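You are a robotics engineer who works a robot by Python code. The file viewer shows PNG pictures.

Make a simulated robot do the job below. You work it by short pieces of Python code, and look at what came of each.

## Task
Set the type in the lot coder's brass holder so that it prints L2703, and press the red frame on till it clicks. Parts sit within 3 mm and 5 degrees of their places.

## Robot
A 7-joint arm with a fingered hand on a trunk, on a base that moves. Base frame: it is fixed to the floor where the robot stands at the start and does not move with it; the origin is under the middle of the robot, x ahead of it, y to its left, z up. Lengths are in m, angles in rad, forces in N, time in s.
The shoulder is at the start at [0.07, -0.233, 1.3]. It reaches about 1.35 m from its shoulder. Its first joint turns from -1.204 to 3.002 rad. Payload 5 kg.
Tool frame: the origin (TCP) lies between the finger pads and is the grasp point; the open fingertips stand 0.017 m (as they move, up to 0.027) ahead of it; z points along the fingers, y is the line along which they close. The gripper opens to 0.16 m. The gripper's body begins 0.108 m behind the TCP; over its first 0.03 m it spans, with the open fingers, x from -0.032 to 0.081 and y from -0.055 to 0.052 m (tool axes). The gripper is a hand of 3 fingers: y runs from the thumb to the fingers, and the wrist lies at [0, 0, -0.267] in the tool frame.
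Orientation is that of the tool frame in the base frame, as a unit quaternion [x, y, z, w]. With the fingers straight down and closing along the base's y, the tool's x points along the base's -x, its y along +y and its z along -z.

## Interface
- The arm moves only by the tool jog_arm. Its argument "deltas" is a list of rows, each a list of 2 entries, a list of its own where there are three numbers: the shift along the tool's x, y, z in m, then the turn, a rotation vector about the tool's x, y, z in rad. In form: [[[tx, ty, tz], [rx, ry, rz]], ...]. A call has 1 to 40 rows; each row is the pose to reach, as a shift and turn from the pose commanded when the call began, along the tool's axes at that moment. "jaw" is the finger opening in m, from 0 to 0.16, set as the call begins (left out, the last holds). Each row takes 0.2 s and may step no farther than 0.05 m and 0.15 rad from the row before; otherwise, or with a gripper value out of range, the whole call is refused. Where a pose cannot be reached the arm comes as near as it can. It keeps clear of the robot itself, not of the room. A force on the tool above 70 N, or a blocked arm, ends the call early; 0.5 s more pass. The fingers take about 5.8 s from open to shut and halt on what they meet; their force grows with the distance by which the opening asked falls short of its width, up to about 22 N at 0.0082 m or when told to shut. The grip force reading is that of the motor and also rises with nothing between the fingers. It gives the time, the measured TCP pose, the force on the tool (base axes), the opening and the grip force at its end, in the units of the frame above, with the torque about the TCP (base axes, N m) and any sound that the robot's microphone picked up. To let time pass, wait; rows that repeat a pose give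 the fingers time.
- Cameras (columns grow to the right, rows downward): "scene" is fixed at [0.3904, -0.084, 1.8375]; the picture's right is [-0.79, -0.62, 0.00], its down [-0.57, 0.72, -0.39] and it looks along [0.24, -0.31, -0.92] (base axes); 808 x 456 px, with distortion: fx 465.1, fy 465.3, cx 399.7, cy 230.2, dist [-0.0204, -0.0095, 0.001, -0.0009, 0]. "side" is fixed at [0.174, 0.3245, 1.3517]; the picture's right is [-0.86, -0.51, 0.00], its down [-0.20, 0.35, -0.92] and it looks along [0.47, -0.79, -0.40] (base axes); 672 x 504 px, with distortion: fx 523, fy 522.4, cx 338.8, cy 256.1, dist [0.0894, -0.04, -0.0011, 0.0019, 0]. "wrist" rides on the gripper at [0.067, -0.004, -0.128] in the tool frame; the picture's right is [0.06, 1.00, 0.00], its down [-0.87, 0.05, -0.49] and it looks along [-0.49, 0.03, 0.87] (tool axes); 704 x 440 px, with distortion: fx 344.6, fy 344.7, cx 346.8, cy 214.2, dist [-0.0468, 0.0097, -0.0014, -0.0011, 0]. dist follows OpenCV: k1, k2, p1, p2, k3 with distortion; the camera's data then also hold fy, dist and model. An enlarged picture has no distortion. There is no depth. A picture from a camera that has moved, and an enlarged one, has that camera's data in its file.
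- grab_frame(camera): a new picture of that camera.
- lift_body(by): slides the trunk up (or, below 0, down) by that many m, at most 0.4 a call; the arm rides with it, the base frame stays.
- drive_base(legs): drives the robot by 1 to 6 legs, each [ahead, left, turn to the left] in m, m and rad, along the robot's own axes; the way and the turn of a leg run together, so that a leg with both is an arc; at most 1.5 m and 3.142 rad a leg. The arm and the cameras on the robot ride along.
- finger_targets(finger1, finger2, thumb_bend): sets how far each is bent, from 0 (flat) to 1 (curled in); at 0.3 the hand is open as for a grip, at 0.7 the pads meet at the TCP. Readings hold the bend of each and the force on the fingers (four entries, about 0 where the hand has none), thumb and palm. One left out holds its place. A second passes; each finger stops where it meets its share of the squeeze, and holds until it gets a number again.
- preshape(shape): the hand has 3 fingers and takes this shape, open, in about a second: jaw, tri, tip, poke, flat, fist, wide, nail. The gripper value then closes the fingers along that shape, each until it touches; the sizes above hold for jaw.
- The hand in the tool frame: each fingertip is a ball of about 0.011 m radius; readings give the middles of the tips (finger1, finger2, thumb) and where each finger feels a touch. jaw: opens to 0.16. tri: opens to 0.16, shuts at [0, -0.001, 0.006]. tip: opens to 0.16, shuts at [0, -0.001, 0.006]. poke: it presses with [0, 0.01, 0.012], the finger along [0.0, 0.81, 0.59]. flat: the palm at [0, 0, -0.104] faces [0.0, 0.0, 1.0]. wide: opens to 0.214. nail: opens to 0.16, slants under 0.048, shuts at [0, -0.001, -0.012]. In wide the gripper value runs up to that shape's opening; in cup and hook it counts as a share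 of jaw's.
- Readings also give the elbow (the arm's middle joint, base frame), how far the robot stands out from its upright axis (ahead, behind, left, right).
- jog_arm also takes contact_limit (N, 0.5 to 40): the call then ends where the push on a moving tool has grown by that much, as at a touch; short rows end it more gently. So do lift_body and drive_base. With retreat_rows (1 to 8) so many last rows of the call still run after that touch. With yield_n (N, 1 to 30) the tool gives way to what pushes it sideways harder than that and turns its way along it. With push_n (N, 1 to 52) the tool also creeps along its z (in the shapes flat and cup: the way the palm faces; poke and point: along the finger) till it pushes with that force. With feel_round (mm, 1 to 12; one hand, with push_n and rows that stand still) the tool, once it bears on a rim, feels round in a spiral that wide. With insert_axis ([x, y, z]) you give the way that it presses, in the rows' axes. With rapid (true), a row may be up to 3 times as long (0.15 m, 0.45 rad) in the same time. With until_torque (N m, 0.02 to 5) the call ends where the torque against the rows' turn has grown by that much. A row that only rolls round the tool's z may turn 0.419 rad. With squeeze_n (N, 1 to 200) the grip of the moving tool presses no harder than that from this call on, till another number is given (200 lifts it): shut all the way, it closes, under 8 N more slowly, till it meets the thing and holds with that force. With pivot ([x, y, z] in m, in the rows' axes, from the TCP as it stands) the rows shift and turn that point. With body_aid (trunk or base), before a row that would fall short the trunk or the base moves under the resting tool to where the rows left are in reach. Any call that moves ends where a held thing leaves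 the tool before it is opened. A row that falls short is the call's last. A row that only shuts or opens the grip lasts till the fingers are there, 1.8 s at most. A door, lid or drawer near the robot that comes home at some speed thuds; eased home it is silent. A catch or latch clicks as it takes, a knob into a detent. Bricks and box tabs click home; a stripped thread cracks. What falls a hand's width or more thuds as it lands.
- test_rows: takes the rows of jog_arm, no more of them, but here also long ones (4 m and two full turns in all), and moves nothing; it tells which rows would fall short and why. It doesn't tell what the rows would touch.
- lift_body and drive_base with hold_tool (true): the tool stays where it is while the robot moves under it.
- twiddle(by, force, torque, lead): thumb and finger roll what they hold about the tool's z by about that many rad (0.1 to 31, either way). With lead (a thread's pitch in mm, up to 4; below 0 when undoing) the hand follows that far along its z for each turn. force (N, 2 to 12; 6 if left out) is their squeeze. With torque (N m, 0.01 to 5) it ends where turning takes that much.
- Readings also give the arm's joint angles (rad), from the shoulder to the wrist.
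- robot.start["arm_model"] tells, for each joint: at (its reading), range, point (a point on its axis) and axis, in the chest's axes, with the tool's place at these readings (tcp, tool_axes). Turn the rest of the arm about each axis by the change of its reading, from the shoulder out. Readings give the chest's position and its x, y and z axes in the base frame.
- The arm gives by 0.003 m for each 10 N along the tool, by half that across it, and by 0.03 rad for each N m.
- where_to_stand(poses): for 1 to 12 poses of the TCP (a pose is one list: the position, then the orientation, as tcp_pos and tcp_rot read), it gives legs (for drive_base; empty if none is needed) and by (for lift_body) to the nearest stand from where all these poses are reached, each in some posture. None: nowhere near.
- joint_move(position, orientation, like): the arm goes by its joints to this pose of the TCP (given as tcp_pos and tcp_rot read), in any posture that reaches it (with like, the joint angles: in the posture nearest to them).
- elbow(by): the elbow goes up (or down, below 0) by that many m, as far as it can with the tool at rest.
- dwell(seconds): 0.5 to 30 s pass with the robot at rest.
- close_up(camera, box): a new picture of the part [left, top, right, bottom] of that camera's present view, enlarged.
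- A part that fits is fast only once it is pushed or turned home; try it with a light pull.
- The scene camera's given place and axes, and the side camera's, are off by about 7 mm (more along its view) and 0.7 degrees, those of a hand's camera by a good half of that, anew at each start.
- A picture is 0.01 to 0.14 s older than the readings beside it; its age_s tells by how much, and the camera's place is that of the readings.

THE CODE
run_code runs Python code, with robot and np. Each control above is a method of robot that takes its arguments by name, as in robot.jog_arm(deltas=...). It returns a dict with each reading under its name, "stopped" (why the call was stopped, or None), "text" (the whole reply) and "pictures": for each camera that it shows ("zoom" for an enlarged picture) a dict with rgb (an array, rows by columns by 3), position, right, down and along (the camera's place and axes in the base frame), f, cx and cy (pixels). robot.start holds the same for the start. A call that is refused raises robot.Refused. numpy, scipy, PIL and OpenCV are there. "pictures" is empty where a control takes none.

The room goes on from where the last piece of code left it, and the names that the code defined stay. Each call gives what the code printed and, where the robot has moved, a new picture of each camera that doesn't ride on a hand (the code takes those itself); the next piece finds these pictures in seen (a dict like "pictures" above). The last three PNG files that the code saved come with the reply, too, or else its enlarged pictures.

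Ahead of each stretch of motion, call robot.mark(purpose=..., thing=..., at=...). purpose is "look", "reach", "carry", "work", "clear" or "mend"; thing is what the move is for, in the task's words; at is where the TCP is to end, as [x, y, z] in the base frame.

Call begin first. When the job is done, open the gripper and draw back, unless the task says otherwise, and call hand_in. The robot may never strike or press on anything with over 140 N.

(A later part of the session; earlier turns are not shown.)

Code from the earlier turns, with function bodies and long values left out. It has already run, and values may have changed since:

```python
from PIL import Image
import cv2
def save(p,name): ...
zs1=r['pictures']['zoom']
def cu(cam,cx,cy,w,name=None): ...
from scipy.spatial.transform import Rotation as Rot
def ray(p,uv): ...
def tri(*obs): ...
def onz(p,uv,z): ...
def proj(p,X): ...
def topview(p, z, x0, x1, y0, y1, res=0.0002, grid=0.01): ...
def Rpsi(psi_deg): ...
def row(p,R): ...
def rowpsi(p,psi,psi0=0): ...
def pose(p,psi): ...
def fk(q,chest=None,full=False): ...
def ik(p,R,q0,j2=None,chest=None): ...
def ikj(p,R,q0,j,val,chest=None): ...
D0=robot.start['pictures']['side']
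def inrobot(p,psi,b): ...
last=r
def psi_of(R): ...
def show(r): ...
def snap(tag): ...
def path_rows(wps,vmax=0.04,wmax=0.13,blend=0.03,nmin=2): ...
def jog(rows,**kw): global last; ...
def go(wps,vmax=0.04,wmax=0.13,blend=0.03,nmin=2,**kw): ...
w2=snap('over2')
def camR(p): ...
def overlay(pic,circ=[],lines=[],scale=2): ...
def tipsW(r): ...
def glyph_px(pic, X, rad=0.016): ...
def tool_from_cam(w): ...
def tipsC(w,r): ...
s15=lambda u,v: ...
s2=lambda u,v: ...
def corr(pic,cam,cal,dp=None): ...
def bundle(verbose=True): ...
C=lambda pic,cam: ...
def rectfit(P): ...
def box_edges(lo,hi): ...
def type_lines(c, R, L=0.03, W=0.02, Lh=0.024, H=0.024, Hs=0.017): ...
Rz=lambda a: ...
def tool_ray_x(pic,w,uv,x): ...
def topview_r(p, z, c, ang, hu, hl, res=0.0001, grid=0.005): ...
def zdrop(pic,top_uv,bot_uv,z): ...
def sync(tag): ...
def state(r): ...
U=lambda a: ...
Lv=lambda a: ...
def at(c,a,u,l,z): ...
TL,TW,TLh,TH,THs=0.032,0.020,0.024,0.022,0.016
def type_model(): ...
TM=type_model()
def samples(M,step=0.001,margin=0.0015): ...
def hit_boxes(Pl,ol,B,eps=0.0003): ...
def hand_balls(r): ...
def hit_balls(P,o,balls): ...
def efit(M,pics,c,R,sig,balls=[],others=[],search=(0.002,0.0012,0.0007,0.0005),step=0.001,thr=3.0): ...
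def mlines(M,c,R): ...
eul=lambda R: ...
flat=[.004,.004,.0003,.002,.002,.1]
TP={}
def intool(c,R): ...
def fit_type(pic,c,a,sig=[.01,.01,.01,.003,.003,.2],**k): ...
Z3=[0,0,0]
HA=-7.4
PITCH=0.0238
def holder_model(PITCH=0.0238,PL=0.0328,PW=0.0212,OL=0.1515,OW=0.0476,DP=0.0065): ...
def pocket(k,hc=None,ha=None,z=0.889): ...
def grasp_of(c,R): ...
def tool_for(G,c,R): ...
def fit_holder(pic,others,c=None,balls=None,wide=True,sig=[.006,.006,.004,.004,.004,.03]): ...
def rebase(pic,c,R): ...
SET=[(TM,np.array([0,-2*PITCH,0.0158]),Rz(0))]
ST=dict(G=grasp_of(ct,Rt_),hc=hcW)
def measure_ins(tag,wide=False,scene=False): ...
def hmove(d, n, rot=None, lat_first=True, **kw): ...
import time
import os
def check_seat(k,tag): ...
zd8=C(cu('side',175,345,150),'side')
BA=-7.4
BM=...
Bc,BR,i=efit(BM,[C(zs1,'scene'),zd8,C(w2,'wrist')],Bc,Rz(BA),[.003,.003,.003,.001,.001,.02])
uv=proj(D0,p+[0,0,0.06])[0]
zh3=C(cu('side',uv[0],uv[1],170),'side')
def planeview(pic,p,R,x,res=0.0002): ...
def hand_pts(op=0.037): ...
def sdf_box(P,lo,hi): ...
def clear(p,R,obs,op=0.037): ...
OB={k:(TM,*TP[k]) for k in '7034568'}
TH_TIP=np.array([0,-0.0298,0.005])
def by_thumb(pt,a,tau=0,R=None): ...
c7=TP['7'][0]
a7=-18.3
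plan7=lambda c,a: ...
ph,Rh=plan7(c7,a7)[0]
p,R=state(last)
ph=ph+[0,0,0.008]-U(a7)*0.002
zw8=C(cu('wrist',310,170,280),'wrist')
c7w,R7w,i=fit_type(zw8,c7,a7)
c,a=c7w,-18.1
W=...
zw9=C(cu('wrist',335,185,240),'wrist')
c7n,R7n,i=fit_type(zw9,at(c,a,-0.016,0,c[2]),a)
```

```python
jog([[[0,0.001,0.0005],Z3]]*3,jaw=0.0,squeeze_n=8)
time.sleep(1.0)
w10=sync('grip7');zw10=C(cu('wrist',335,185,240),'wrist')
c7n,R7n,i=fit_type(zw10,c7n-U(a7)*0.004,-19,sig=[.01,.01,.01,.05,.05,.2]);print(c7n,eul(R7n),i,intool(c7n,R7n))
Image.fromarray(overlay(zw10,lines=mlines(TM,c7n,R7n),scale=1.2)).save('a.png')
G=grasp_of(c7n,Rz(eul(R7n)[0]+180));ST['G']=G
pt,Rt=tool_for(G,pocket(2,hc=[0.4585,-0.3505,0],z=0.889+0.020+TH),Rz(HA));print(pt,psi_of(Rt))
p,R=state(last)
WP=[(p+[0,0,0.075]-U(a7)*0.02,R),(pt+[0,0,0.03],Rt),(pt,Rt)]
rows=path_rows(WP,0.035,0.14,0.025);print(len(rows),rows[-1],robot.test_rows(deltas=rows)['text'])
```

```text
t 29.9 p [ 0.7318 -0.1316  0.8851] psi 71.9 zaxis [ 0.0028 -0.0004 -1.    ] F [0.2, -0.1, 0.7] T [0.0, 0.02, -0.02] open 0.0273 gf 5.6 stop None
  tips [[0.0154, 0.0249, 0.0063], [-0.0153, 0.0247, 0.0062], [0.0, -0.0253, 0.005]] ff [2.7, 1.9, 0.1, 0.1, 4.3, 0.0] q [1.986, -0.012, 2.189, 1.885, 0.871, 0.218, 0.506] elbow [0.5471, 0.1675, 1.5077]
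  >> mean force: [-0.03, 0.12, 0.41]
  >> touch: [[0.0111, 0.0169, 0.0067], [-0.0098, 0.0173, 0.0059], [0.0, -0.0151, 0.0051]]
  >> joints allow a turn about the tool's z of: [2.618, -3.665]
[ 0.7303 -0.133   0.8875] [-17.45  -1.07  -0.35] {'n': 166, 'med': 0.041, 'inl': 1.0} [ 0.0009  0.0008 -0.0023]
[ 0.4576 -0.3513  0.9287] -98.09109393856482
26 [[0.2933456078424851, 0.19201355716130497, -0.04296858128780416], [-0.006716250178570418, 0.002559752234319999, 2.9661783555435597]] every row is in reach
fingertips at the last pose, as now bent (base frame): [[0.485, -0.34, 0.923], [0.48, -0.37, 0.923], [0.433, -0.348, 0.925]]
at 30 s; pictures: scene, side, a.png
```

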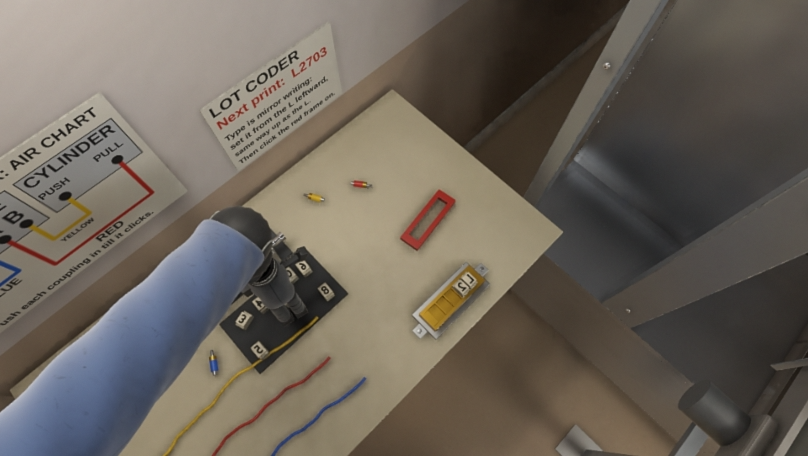

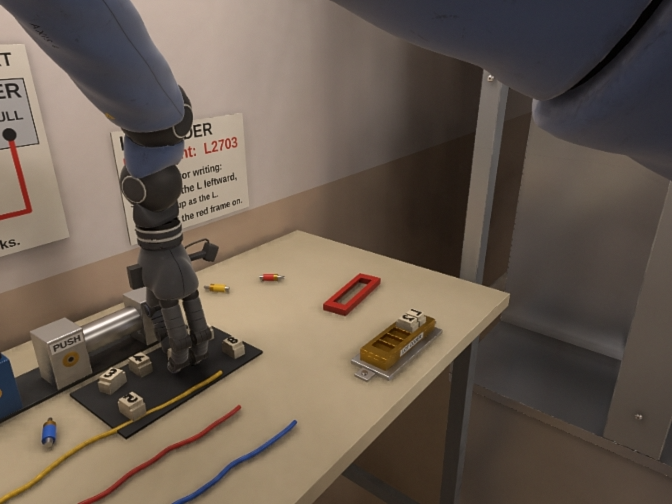

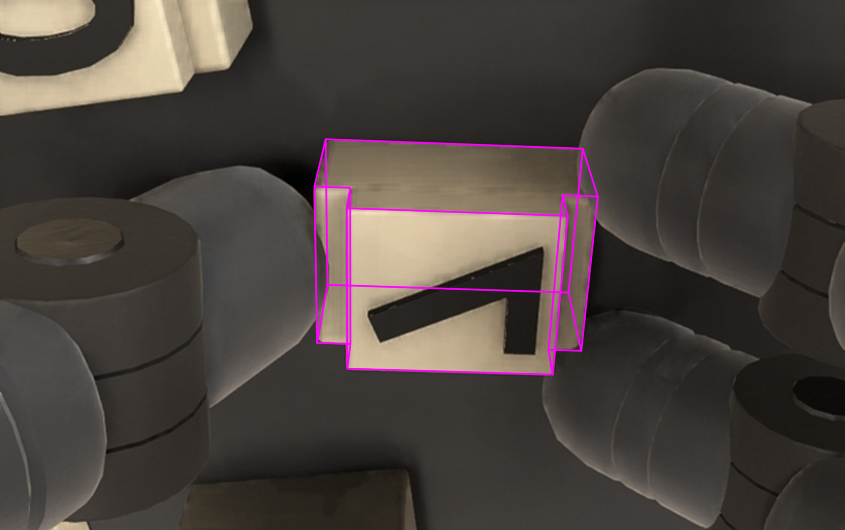

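```python
robot.mark(purpose='carry',thing='type 7',at=list(map(float,pt-[0,0,0.023])))
jog(rows)
time.sleep(2.5)
b,Rj=measure_ins('over_p2')
```

```text
t 35.6 p [ 0.4584 -0.3519  0.9293] psi -97.9 zaxis [-0.0013  0.0015 -1.    ] F [0.1, 0.8, 0.5] T [0.0, 0.0, 0.0] open 0.0277 gf 8.1 stop None
  tips [[0.0154, 0.0249, 0.0063], [-0.0147, 0.0228, 0.0061], [0.0, -0.0243, 0.0038]] ff [4.0, 2.7, 0.1, 0.0, 6.6, 0.0] q [2.299, 0.386, 1.967, 2.295, 0.639, 0.115, 2.695] elbow [0.5195, -0.0871, 1.6257]
  >> touch: [[0.0099, 0.0172, 0.0055], [-0.0096, 0.0166, 0.0055], [-0.0001, -0.0151, 0.0048]]
  >> joints allow a turn about the tool's z of: [0.349, -5.76]
holder [ 0.456  -0.3496  0.8895] [-7.35  0.12  0.2 ] {'n': 440, 'med': 0.096, 'inl': 0.99} 
 wrist only base [0.0023 0.     0.02  ] [ 0.84 -0.37  0.4 ] {'n': 156, 'med': 0.046, 'inl': 1.0} 
 joint base [ 0.0017 -0.0001  0.0198] [0.09 1.49 0.31] {'n': 303, 'med': 0.078, 'inl': 0.97} in tool [ 0.001   0.0007 -0.003 ]
at 36 s; pictures: scene, side, a.png, b.png, c.png
```

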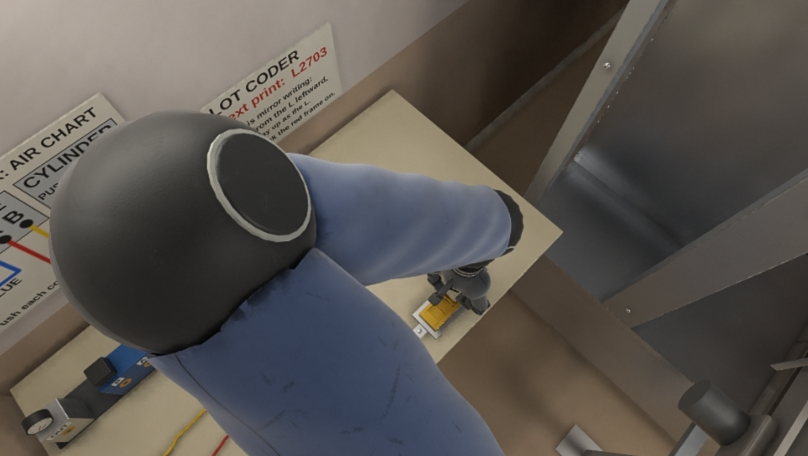

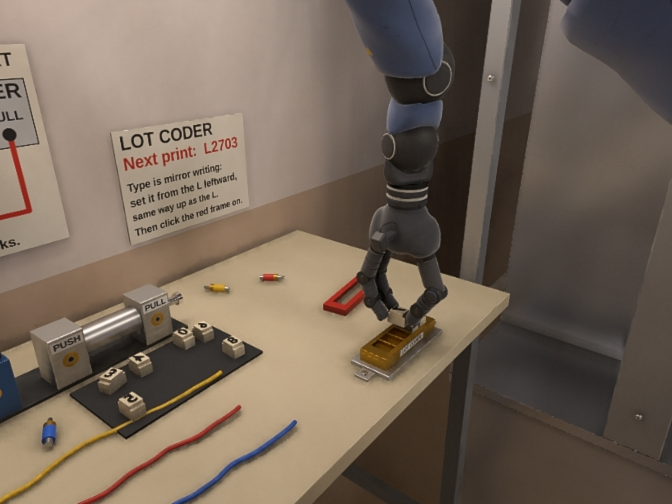

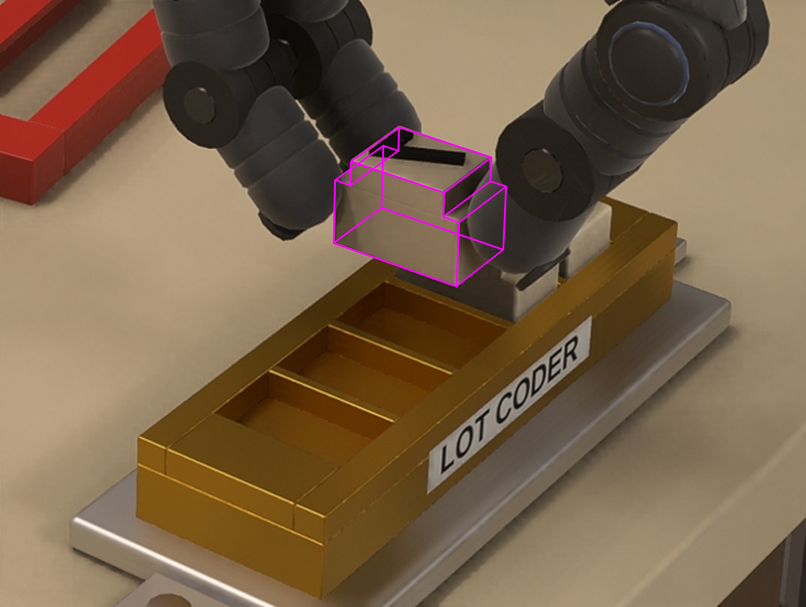

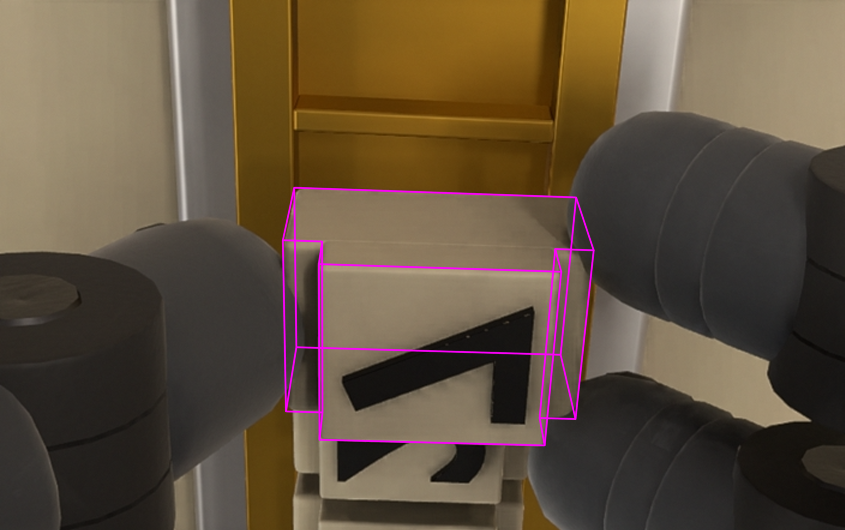

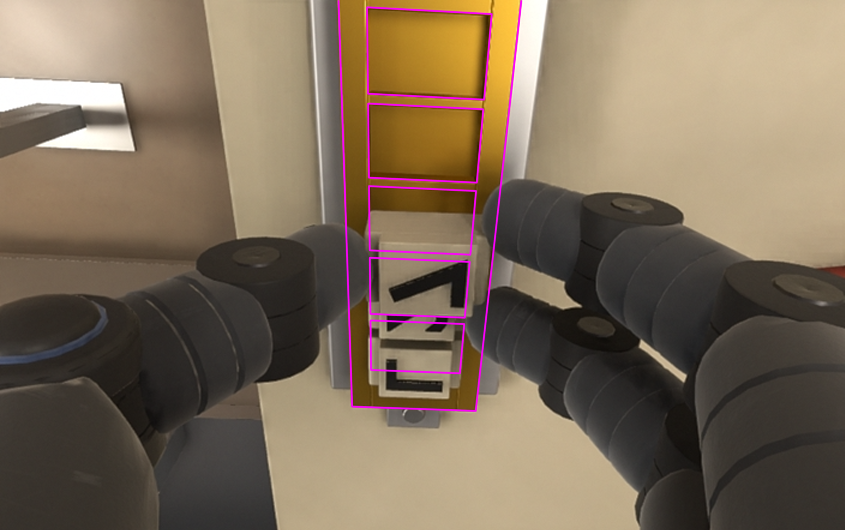

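```python
hmove(np.array([-0.0001,0,0.003])-b,6,rot=Rot.from_euler('ZYX',[-0.3,-1.0,-0.2],degrees=True))
time.sleep(2.5)
b,Rj=measure_ins('p2_low');os.remove('c.png')
```

```text
t 36.9 p [ 0.4565 -0.3531  0.9117] psi -98.4 zaxis [ 0.0169 -0.0012 -0.9999] F [-0.5, -0.5, 1.1] T [-0.02, 0.01, 0.0] open 0.0277 gf 8.3 stop None
  tips [[0.0154, 0.0249, 0.0063], [-0.0147, 0.0228, 0.0061], [0.0, -0.0243, 0.0038]] ff [4.1, 3.1, 0.0, 0.0, 6.5, 0.0] q [2.281, 0.414, 1.986, 2.299, 0.641, 0.063, 2.693] elbow [0.5251, -0.1001, 1.6147]
  >> touch: [[0.0111, 0.0173, 0.0065], [-0.0096, 0.0175, 0.0073], [-0.0004, -0.0155, 0.0047]]
  >> joints allow a turn about the tool's z of: [0.349, -5.76]
holder [ 0.4569 -0.3508  0.8896] [-7.28  0.12  0.22] {'n': 434, 'med': 0.092, 'inl': 1.0} 
 wrist only base [ 0.0009 -0.0004  0.0034] [ 0.09 -0.73  0.45] {'n': 155, 'med': 0.036, 'inl': 1.0} 
 joint base [ 0.0005 -0.0003  0.0036] [-0.21  0.24  0.38] {'n': 304, 'med': 0.069, 'inl': 0.94} in tool [ 0.001   0.0007 -0.0029]
at 37 s; pictures: scene, side, a.png, b.png
```

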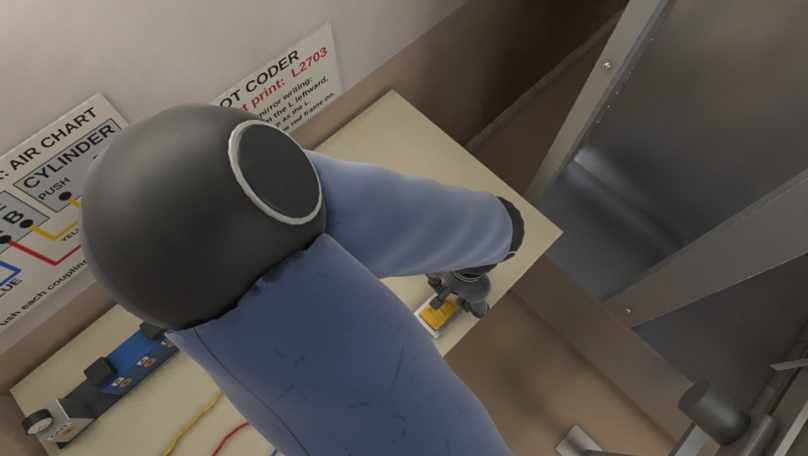

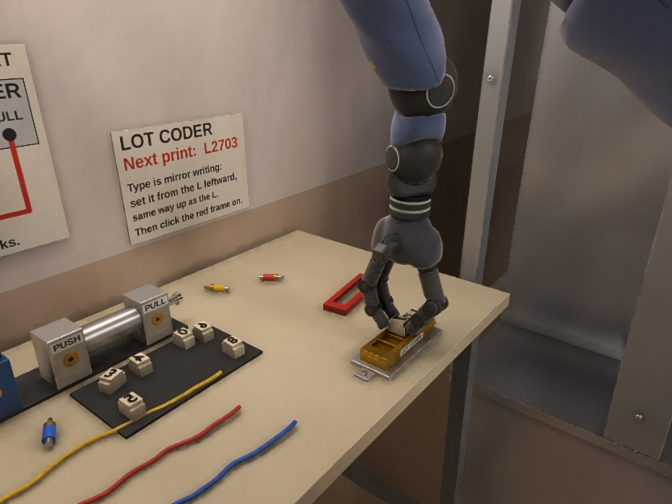

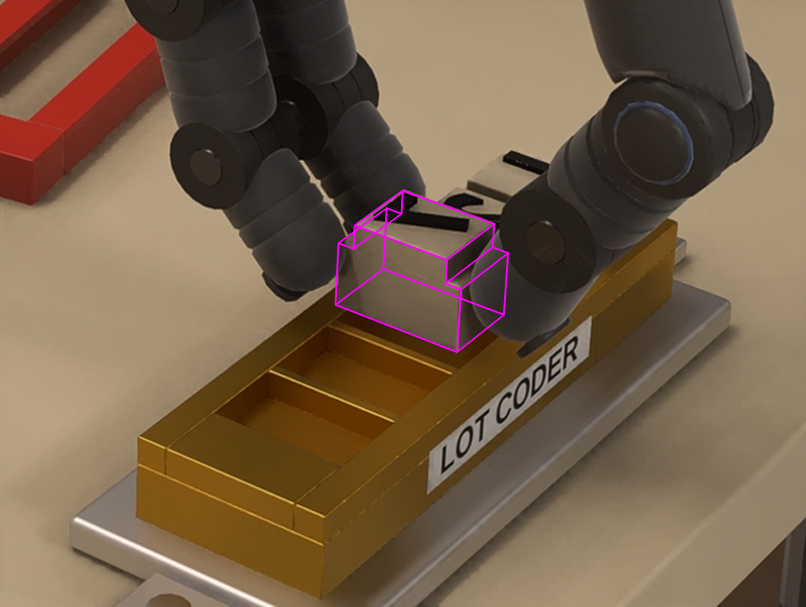

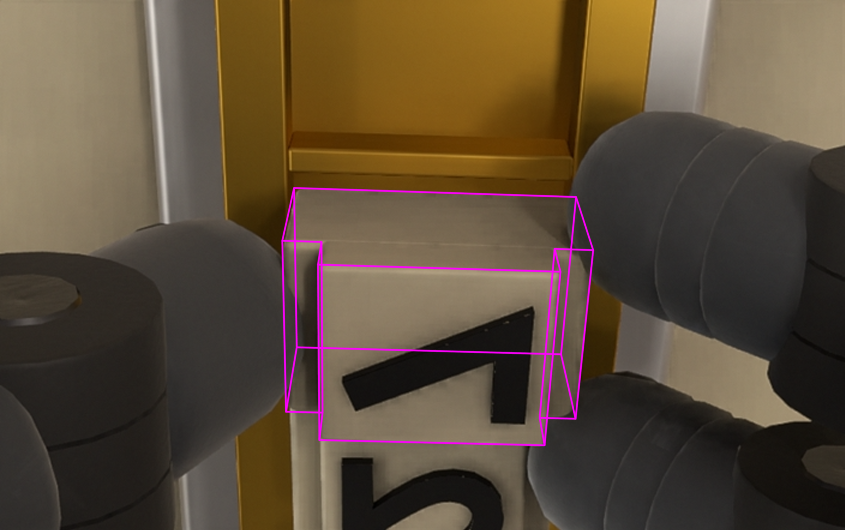

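```python
def insert(d,lim=6):
    p,R=state(last);hR=Rz(HA);rows=[]
    for tl,tz in [(0.7,0.15),(1,0.35),(1,0.55),(1,0.75),(1,0.9),(1,1)]:
        rows.append([list(map(float,R.inv().apply(hR.apply([d[0]*tl,d[1]*tl,d[2]*tz])))),Z3])
    return jog(rows,contact_limit=lim)
insert([-0.0008,0.0003,-0.0062])
time.sleep(1.5)
b,Rj=measure_ins('p2_in');os.remove('c.png')
```

```text
t 38.7 p [ 0.4574 -0.3512  0.908 ] psi -98.4 zaxis [ 0.0182 -0.0028 -0.9998] F [2.0, -1.3, 1.3] T [0.0, -0.03, -0.01] open 0.0281 gf 8.1 stop stopped in row 6: the force on the tool changed by as much as was asked; the commanded pose now lies on the row's line, as far along as the tool got
  tips [[0.0154, 0.0249, 0.0063], [-0.0147, 0.0228, 0.0061], [0.0, -0.0243, 0.0038]] ff [4.4, 4.8, 0.0, 0.1, 6.2, 0.1] q [2.276, 0.415, 1.993, 2.299, 0.641, 0.056, 2.695] elbow [0.5247, -0.0984, 1.6114]
  >> touch: [[0.0113, 0.0178, 0.0062], [-0.0124, 0.0166, 0.0086], [0.0008, -0.015, 0.0038]]
  >> joints allow a turn about the tool's z of: [0.349, -5.76]
  >> stopped in row 6: the force on the tool changed by as much as was asked; the commanded pose now lies on the row's line, as far along as the tool got
holder [ 0.4574 -0.3507  0.8893] [-7.35  0.12  0.23] {'n': 406, 'med': 0.094, 'inl': 1.0} 
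 wrist only base [0.0019 0.0007 0.0003] [ 0.34 -1.47  0.07] {'n': 158, 'med': 0.04, 'inl': 1.0} 
 joint base [0.0015 0.0007 0.0004] [-0.04 -0.39  0.12] {'n': 303, 'med': 0.064, 'inl': 0.92} in tool [ 0.001   0.0008 -0.0031]
at 39 s; pictures: scene, side, a.png, b.png
```

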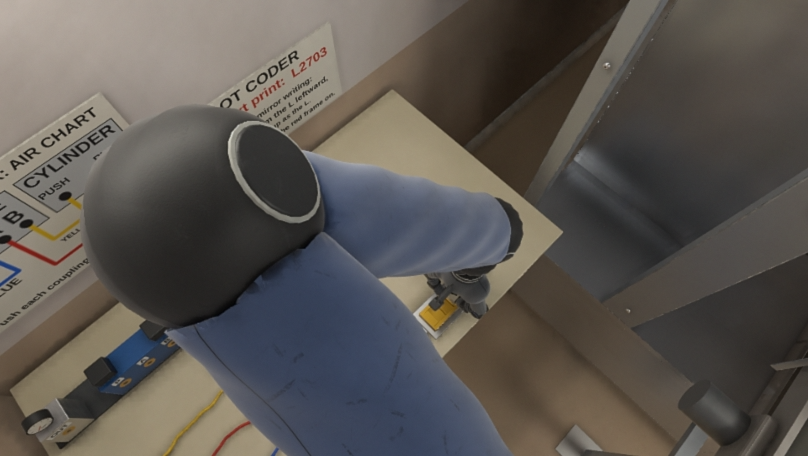

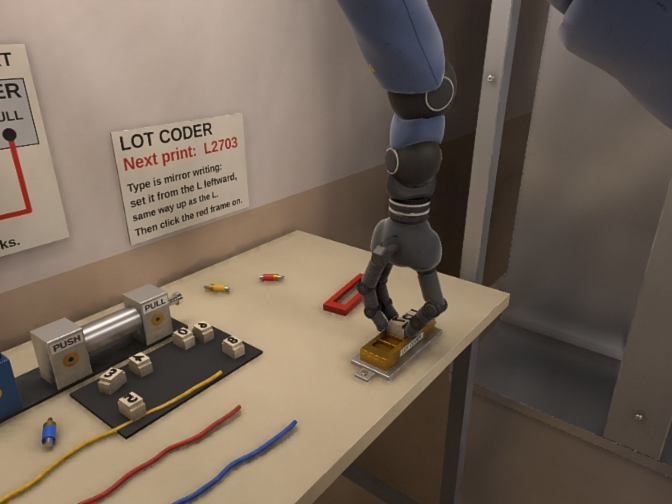

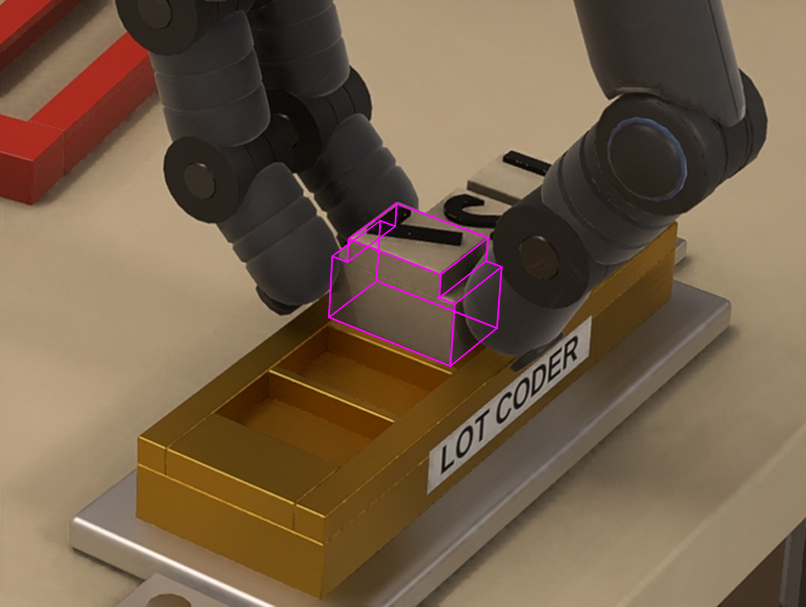

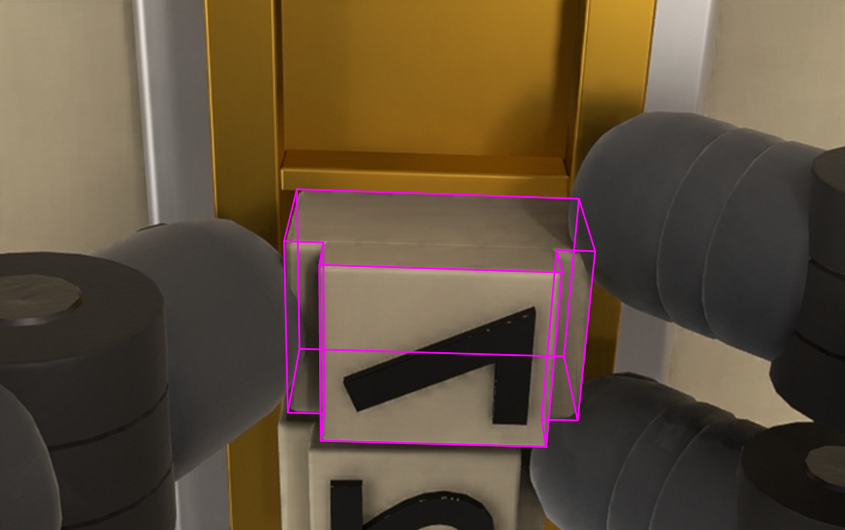

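```python
hmove([-0.0021,-0.0007,0.0],3,lat_first=False)
time.sleep(1.5)
b,Rj=measure_ins('p2_in2');os.remove('c.png')
```

```text
t 39.6 p [ 0.4545 -0.3511  0.9094] psi -98.4 zaxis [ 0.0213 -0.0002 -0.9998] F [5.8, -0.2, 1.8] T [-0.06, -0.04, 0.06] open 0.028 gf 7.9 stop None
  tips [[0.0154, 0.0249, 0.0063], [-0.0146, 0.0248, 0.0058], [0.0, -0.0243, 0.0038]] ff [5.1, 5.8, 0.0, 0.1, 5.1, 0.0] q [2.276, 0.417, 1.99, 2.304, 0.642, 0.051, 2.686] elbow [0.5279, -0.1033, 1.6123]
  >> touch: [[0.0105, 0.0182, 0.006], [-0.0155, 0.018, 0.0097], [-0.0007, -0.0138, 0.0053]]
  >> joints allow a turn about the tool's z of: [0.349, -5.76]
holder [ 0.4554 -0.3499  0.8904] [-7.36  0.11  0.31] {'n': 435, 'med': 0.091, 'inl': 0.92} 
 wrist only base [0.0006 0.0002 0.0002] [ 0.63 -0.76 -0.05] {'n': 158, 'med': 0.038, 'inl': 1.0} 
 joint base [0.0002 0.0003 0.0005] [ 0.6   0.35 -0.03] {'n': 305, 'med': 0.071, 'inl': 0.94} in tool [ 0.001   0.0016 -0.0033]
at 40 s; pictures: scene, side, a.png, b.png
```

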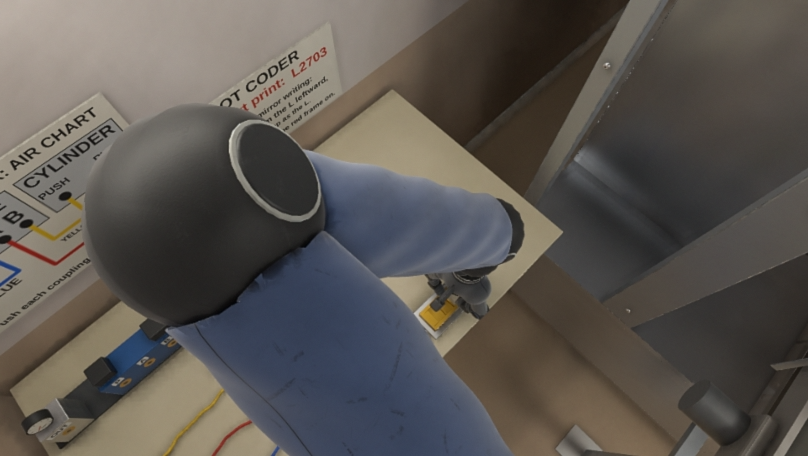

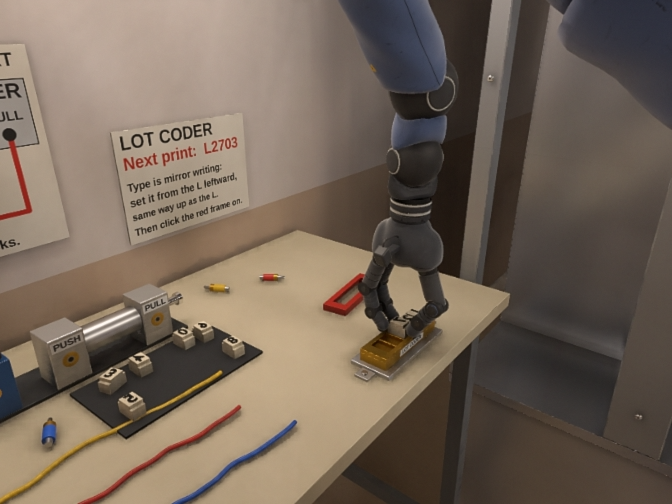

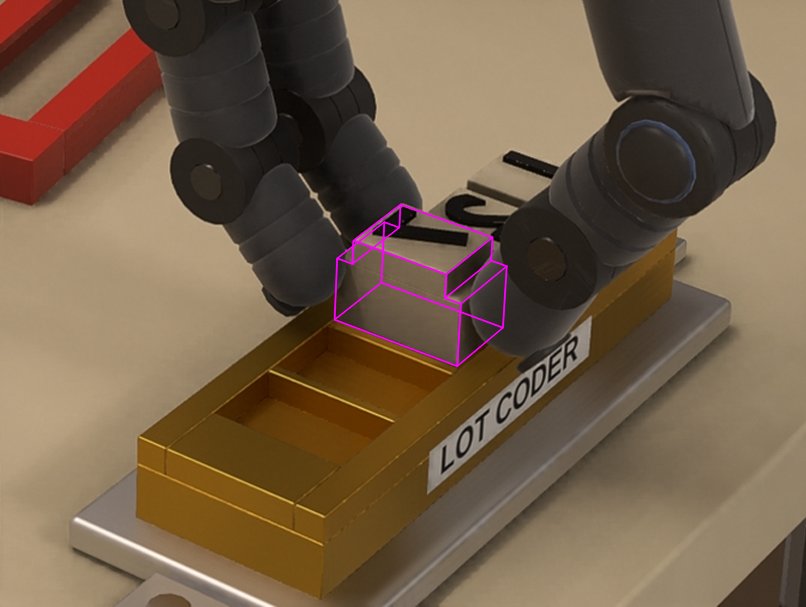

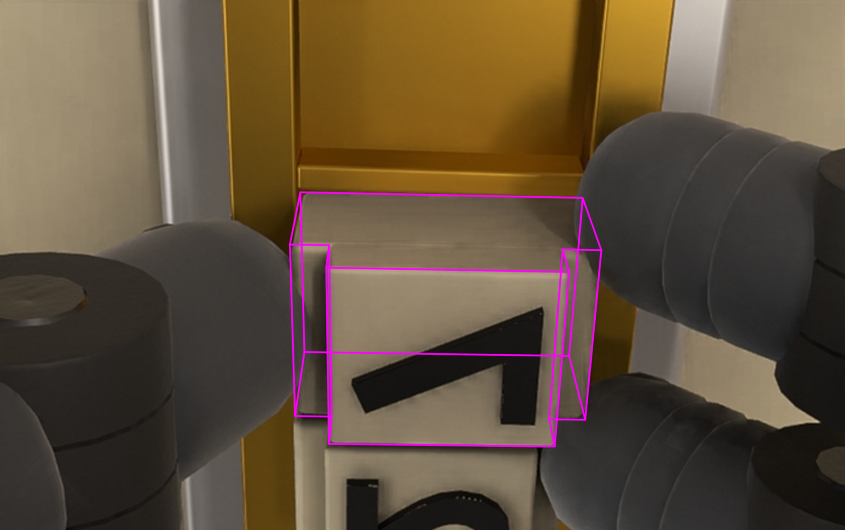

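```python
hmove([-0.0008,-0.0003,-0.004],4,contact_limit=9)
time.sleep(1.5)
b,Rj=measure_ins('p2_in3');os.remove('c.png')
```

```text
t 40.6 p [ 0.454  -0.3522  0.9071] psi -98.2 zaxis [ 0.0239 -0.0031 -0.9997] F [5.8, -1.7, 8.8] T [-0.15, -0.17, 0.12] open 0.0279 gf 7.9 stop None
  tips [[0.0154, 0.0249, 0.0063], [-0.0146, 0.0253, 0.005], [-0.0001, -0.0242, 0.0054]] ff [4.6, 9.6, 0.0, 0.0, 5.1, 0.1] q [2.272, 0.419, 1.993, 2.304, 0.641, 0.042, 2.686] elbow [0.5268, -0.1047, 1.6105]
  >> touch: [[0.0108, 0.0178, 0.0055], [-0.0159, 0.0175, 0.0077], [-0.0002, -0.0135, 0.0051]]
  >> joints allow a turn about the tool's z of: [0.349, -5.76]
holder [ 0.4573 -0.3494  0.8896] [-7.3   0.13  0.26] {'n': 393, 'med': 0.104, 'inl': 0.98} 
 wrist only base [ 0.0005 -0.0005 -0.0022] [ 0.3  -1.04 -1.68] {'n': 159, 'med': 0.031, 'inl': 1.0} 
 joint base [ 0.0003  0.0001 -0.0013] [ 0.34 -0.51 -1.06] {'n': 235, 'med': 0.077, 'inl': 0.91} in tool [ 0.0012  0.0018 -0.0036]
at 41 s; pictures: scene, side, a.png, b.png
```

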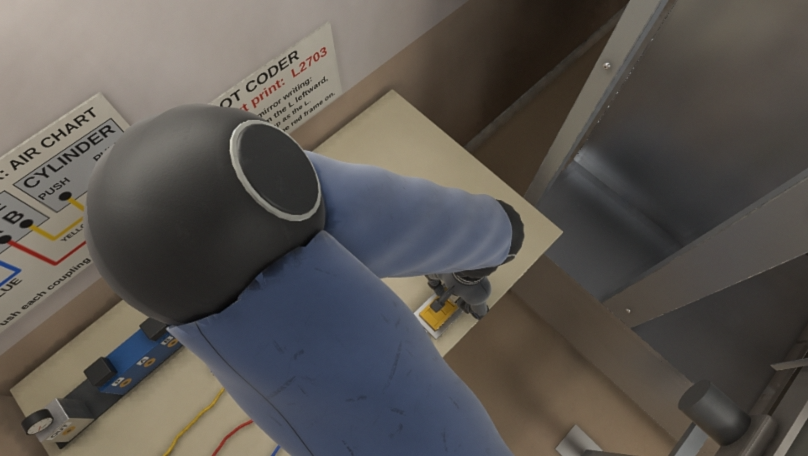

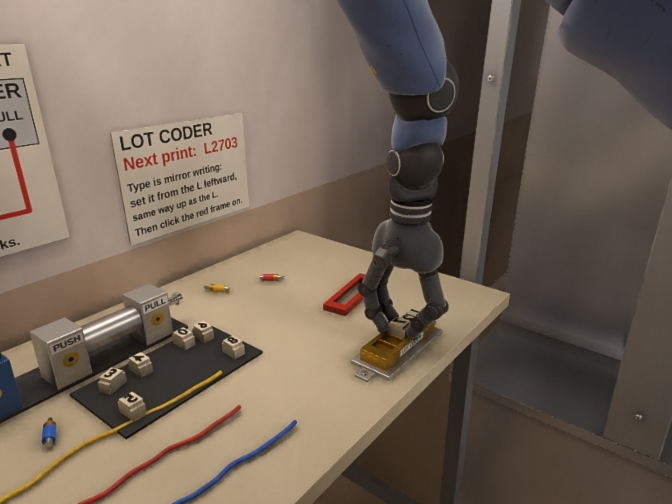

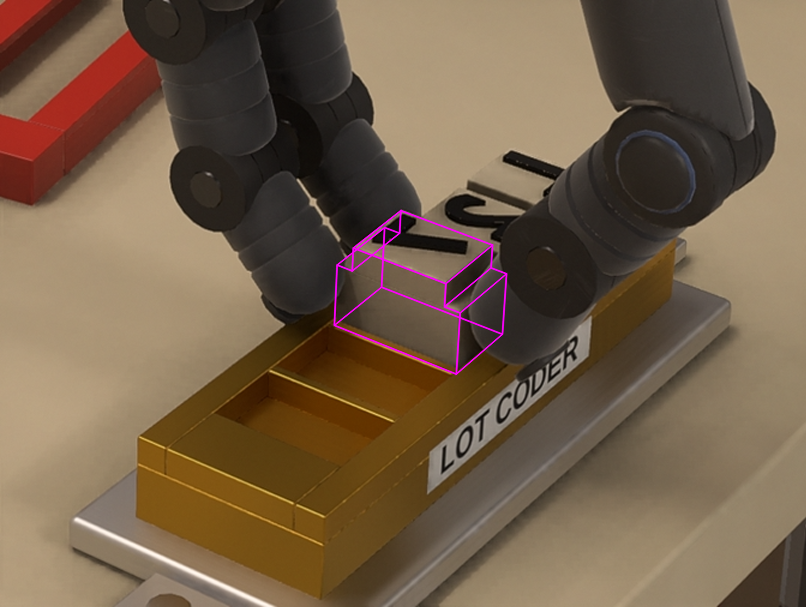

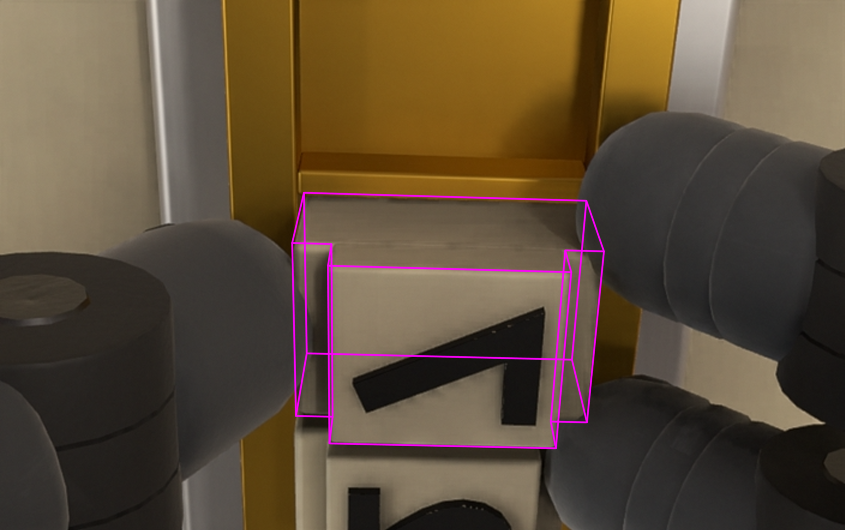

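```python
robot.mark(purpose='clear',thing='type 7',at=list(map(float,state(last)[0]+[0,0,0.04])))
jog([[Z3,Z3],[[0,0.001,-0.002],Z3]],jaw=0.038)
time.sleep(1.0)
check_seat(2,'p2_rel')
```

```text
t 43.5 p [ 0.4539 -0.3514  0.907 ] psi -98.2 zaxis [ 0.0186  0.0029 -0.9998] F [-0.3, -0.3, 0.0] T [-0.02, -0.02, 0.02] open 0.0359 gf 0.0 stop None
  tips [[0.0147, 0.0301, 0.0075], [-0.0151, 0.0285, 0.006], [-0.0005, -0.031, 0.005]] ff [0.1, 0.1, 0.0, 0.0, 0.0, 0.0] q [2.272, 0.421, 1.99, 2.3, 0.644, 0.052, 2.683] elbow [0.5268, -0.1, 1.6129]
  >> joints allow a turn about the tool's z of: [0.349, -5.76]
offset from seat [-0.     -0.0003  0.    ] [ 0.12  0.21 -0.3 ] {'n': 329, 'med': 0.087, 'inl': 0.92}
at 44 s; pictures: scene, side, a.png, b.png
```

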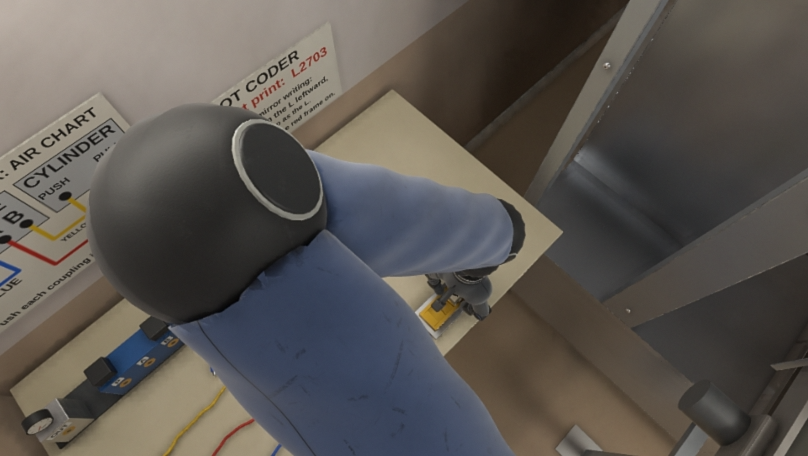

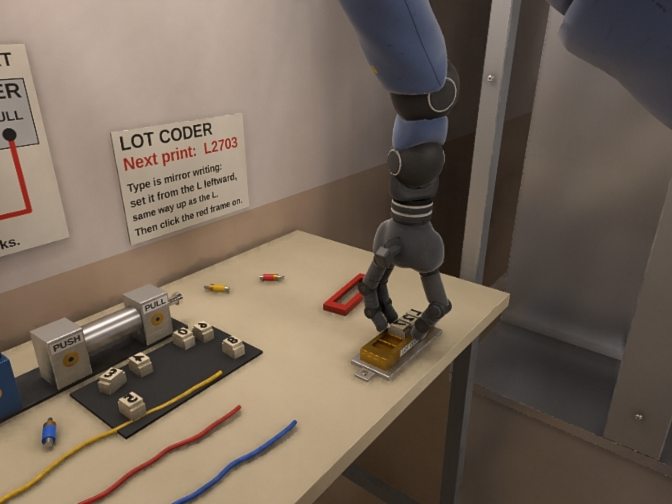

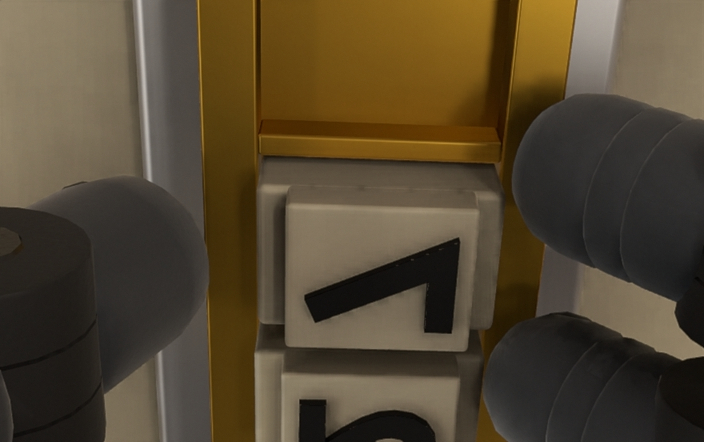

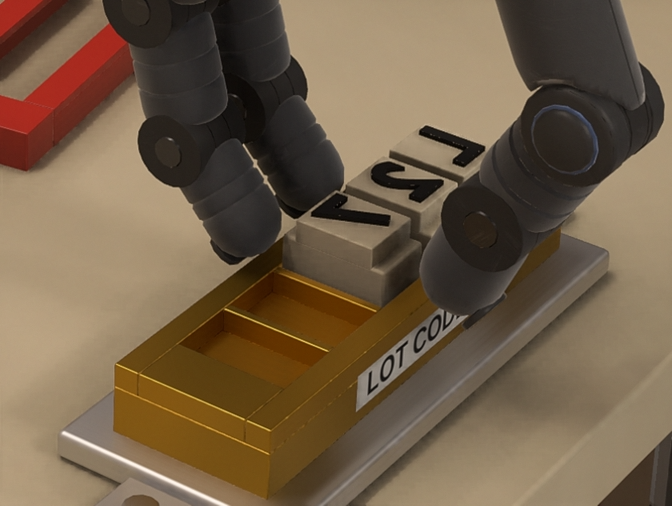

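```python
SET.append((TM,np.array([0,0,0.016]),Rz(0)))
import functools
@functools.lru_cache(None)
def hand_pts(op=0.037):
    d=(op-0.037)/2;S=[]
    def caps(a,b,r0,r1,tag):
        for t in np.linspace(0,1,9): S.append((np.array(a)*(1-t)+np.array(b)*t,r0*(1-t)+r1*t,tag))
    def cyl(c,r,h,tag):
        for s in (-h,h):
            for t in np.linspace(0,2*np.pi,14): S.append((np.array(c)+[s,r*np.cos(t),r*np.sin(t)],0,tag))
    t=[0,-0.0298-d,0.005];dip=[0,-0.039-d,-0.021];pip=[0,-0.0585-0.8*d,-0.057]
    caps(t,dip,.0115,.012,'thumbtip');caps(dip,pip,.015,.0185,'thumb');cyl(dip,.012,.014,'thumb');cyl(pip,.014,.018,'thumb');caps(pip,[0,-.035,-.11],.0185,.0185,'thumb')
    for x in (.015,-.015):
        t=[x,0.0285+d,0.006];dip=[x,0.046+d,-0.017];pip=[x,0.058+.8*d,-0.056]
        caps(t,dip,.011,.011,'finger');caps(dip,pip,.013,.015,'finger');cyl(dip,.0105,.013,'finger');cyl(pip,.012,.0145,'finger');caps(pip,[x,.038,-.115],.016,.016,'finger')
        for sx in (-.007,.007): S.append((np.array([x+sx,0.028+d,0.0186]),0,'finger'));S.append((np.array([x+sx,0.037+d,0.012]),0,'finger'))
    return np.array([s[0] for s in S]),np.array([s[1] for s in S]),np.array([s[2] for s in S])
zd8=C(cu('side',175,345,150),'side')
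for k in '03468':
    c,R,i=efit(TM,[zd8],TP[k][0],TP[k][1],flat);print(k,(c-TP[k][0]),eul(R)[0]-eul(TP[k][1])[0],i)
OB.pop('7',None)
OB['tube']=(dict(B=np.array([((0.005,0,-0.08),(0.045,0.10,-0.012))])),Bc,BR)
c0_=TP['0'][0];a0=-7.9
def Rhook(a,yaw,lean,side): return Rot.from_rotvec(-np.radians(lean)*Lv(a)+np.radians(side)*U(a))*Rpsi(a+90+yaw)
res=[]
for yaw in range(0,-91,-15):
    best=[]
    for lean in range(0,31,3):
        for side in range(-12,25,4):
            w=by_thumb(at(c0_,a0,0.0245,0,c0_[2]+0.004),a0,R=Rhook(a0,yaw,lean,side))
            cl=clear(*w,{k:v for k,v in OB.items() if k!='0'});m=min(v if k=='mat' else v[0] for k,v in cl.items())
            best.append((m,lean,side,cl))
    best.sort(key=lambda x:-x[0]);print(yaw,best[0],best[1][:3],best[2][:3])
```

```text
0 [0.     0.0001 0.    ] 0.07000000000000028 {'n': 225, 'med': 0.092, 'inl': 0.97}
3 [ 0.0001  0.0002 -0.    ] 0.5 {'n': 199, 'med': 0.087, 'inl': 0.94}
4 [0.0001 0.0001 0.    ] -0.5799999999999983 {'n': 224, 'med': 0.085, 'inl': 0.98}
6 [ 0.0001  0.0001 -0.    ] 0.34999999999999964 {'n': 220, 'med': 0.094, 'inl': 0.95}
8 [ 0.      0.0001 -0.    ] -0.03999999999999915 {'n': 226, 'med': 0.089, 'inl': 0.97}
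0 (-4.4, 18, 0, {'6': (-1.0, 'finger'), '8': (2.7, 'finger'), 'block': (-4.3, 'thumb'), 'mat': -4.4}) (-5.2, 9, 24) (-5.8, 18, -4)
-15 (-0.7, 12, 24, {'block': (-0.7, 'thumb'), 'mat': -0.7}) (-2.1, 9, 24) (-2.2, 12, 20)
-30 (0.3, 15, 24, {'block': (0.3, 'thumb'), 'mat': 3.1}) (0.3, 18, 24) (0.2, 15, 20)
-45 (4.3, 21, 24, {'block': (4.3, 'thumb'), 'mat': 5.3}) (3.3, 18, 24) (3.2, 21, 20)
-60 (6.8, 24, 20, {'block': (6.8, 'thumbtip'), 'mat': 8.6}) (6.8, 24, 24) (6.8, 27, 24)
-75 (6.8, 15, 12, {'4': (10.7, 'finger'), 'block': (6.8, 'thumbtip'), 'mat': 14.6}) (6.8, 15, 16) (6.8, 15, 20)
-90 (2.3, 30, 24, {'6': (4.7, 'thumb'), 'block': (5.4, 'finger'), 'tube': (2.3, 'finger'), 'mat': 14.9}) (1.8, 27, 24) (1.4, 24, 24)
at 44 s; pictures: 170_zoom.png
```

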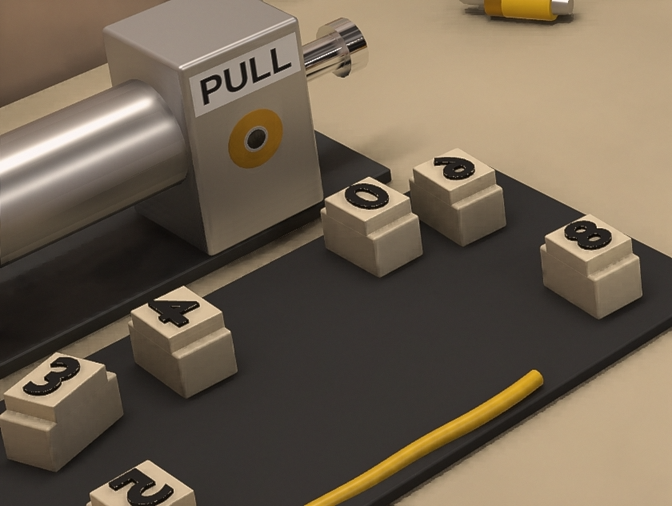

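```python
def plan0(c,a):
    Rk=Rhook(a,-72,16,6)
    return [by_thumb(at(c,a,0.022,-0.003,c[2]+0.028),a,R=Rk),by_thumb(at(c,a,0.026,-0.003,c[2]+0.012),a,R=Rk),by_thumb(at(c,a,0.026,-0.003,c[2]+0.002),a,R=Rk),
            by_thumb(at(c,a,-0.019,0.0045,c[2]+0.002),a,R=Rhook(a,-72,5,3))]
OBn={k:v for k,v in OB.items() if k!='0'}
for w in plan0(c0_,a0): print(w[0],clear(*w,OB))
ph,Rh=plan0(c0_,a0)[0]
p,R=state(last)
WP=[(p+[0,0,0.06],R),(ph+[0,0,0.04]-U(a0)*0.02,Rh),(ph,Rh)]
rows=path_rows(WP,0.035,0.14,0.025);print(len(rows),rows[-1],robot.test_rows(deltas=rows)['text'])
def rows_clear(rows,obs,op=0.037):
    p,R=state(last)
    for k,(t,v) in enumerate(rows):
        cl=clear(p+R.apply(t),R*Rot.from_rotvec(v),obs,op)
        if len(cl)>1 or cl['mat']<6: print(k,cl)
rows_clear(rows,OB)
```

```text
[ 0.7761 -0.1509  0.9206] {'block': (9.2, 'thumb'), 'mat': 31.7}
[ 0.7801 -0.1514  0.9046] {'0': (6.9, 'thumbtip'), 'block': (5.3, 'thumbtip'), 'mat': 15.7}
[ 0.7801 -0.1514  0.8946] {'0': (1.3, 'thumbtip'), '4': (9.0, 'finger'), 'block': (5.4, 'thumbtip'), 'mat': 5.7}
[ 0.7375 -0.1377  0.8951] {'0': (-4.2, 'thumbtip'), '4': (-1.2, 'finger'), 'mat': 10.0}
18 [[0.24400202103220195, 0.29029840081166436, -0.008157566615033305], [-0.27555462555583377, -0.17828479966770938, -1.8736056349602042]] every row is in reach
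fingertips at the last pose, as now bent (base frame): [[0.758, -0.124, 0.909], [0.786, -0.121, 0.919], [0.782, -0.182, 0.915]]
17 {'block': (9.2, 'thumb'), 'mat': 31.7}
at 44 s; pictures: scene, side
```

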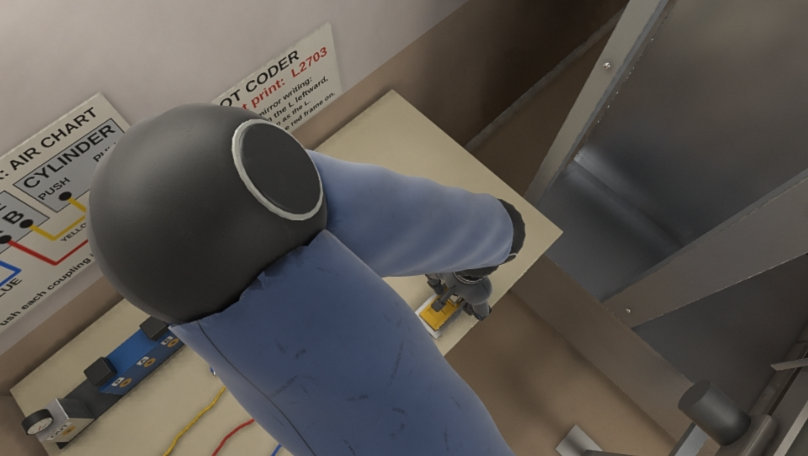

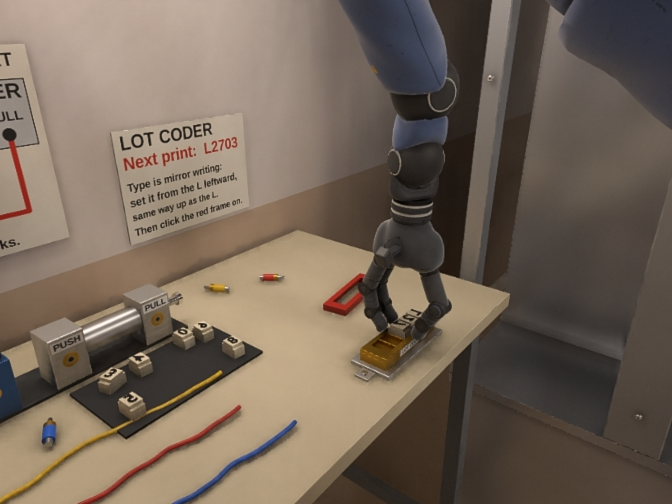

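```python
robot.mark(purpose='reach',thing='type 0',at=[0.723,-0.161,0.887])
ph,Rh=by_thumb(at(c0_,a0,0.021,-0.003,c0_[2]+0.028),a0,R=Rhook(a0,-72,17,4))
go([(p+[0,0,0.06],R),(ph+[0,0,0.04]-U(a0)*0.02,Rh),(ph,Rh)],0.035,0.14,0.025)
time.sleep(2.0)
w11=sync('hover0');zw11=C(cu('wrist',300,140,300),'wrist')
c0w,R0w,i=fit_type(zw11,c0_,a0);print(c0w,eul(R0w),i,c0w-c0_)
Image.fromarray(overlay(zw11,lines=mlines(TM,c0w,R0w),scale=1.2)).save('a.png');zd9=C(cu('side',170,310,150),'side')
Image.fromarray(overlay(zd9,[(x-(c0w-c0_),0.011) for x in tipsW(last)],scale=1.2)).save('b.png');save(w11,'c.png')
```

```text
rows 18
t 47.6 p [ 0.7742 -0.1507  0.9199] psi 9.8 zaxis [ 0.3014  0.0263 -0.9531] F [0.4, 0.0, -0.9] T [0.01, -0.05, 0.01] open 0.0359 gf 0.0 stop None
  tips [[0.0147, 0.0301, 0.0075], [-0.0151, 0.0285, 0.006], [-0.0005, -0.031, 0.005]] ff [0.1, 0.0, 0.1, 0.0, 0.0, 0.0] q [2.091, 0.045, 2.232, 1.979, 0.766, -0.073, 1.461] elbow [0.5369, 0.1295, 1.557]
  >> joints allow a turn about the tool's z of: [1.571, -4.538]
[ 0.7602 -0.1738  0.8882] [-7.09  0.   -0.01] {'n': 189, 'med': 0.061, 'inl': 0.98} [-0.0012  0.0001  0.0008]
at 48 s; pictures: scene, side, a.png, b.png, c.png
```

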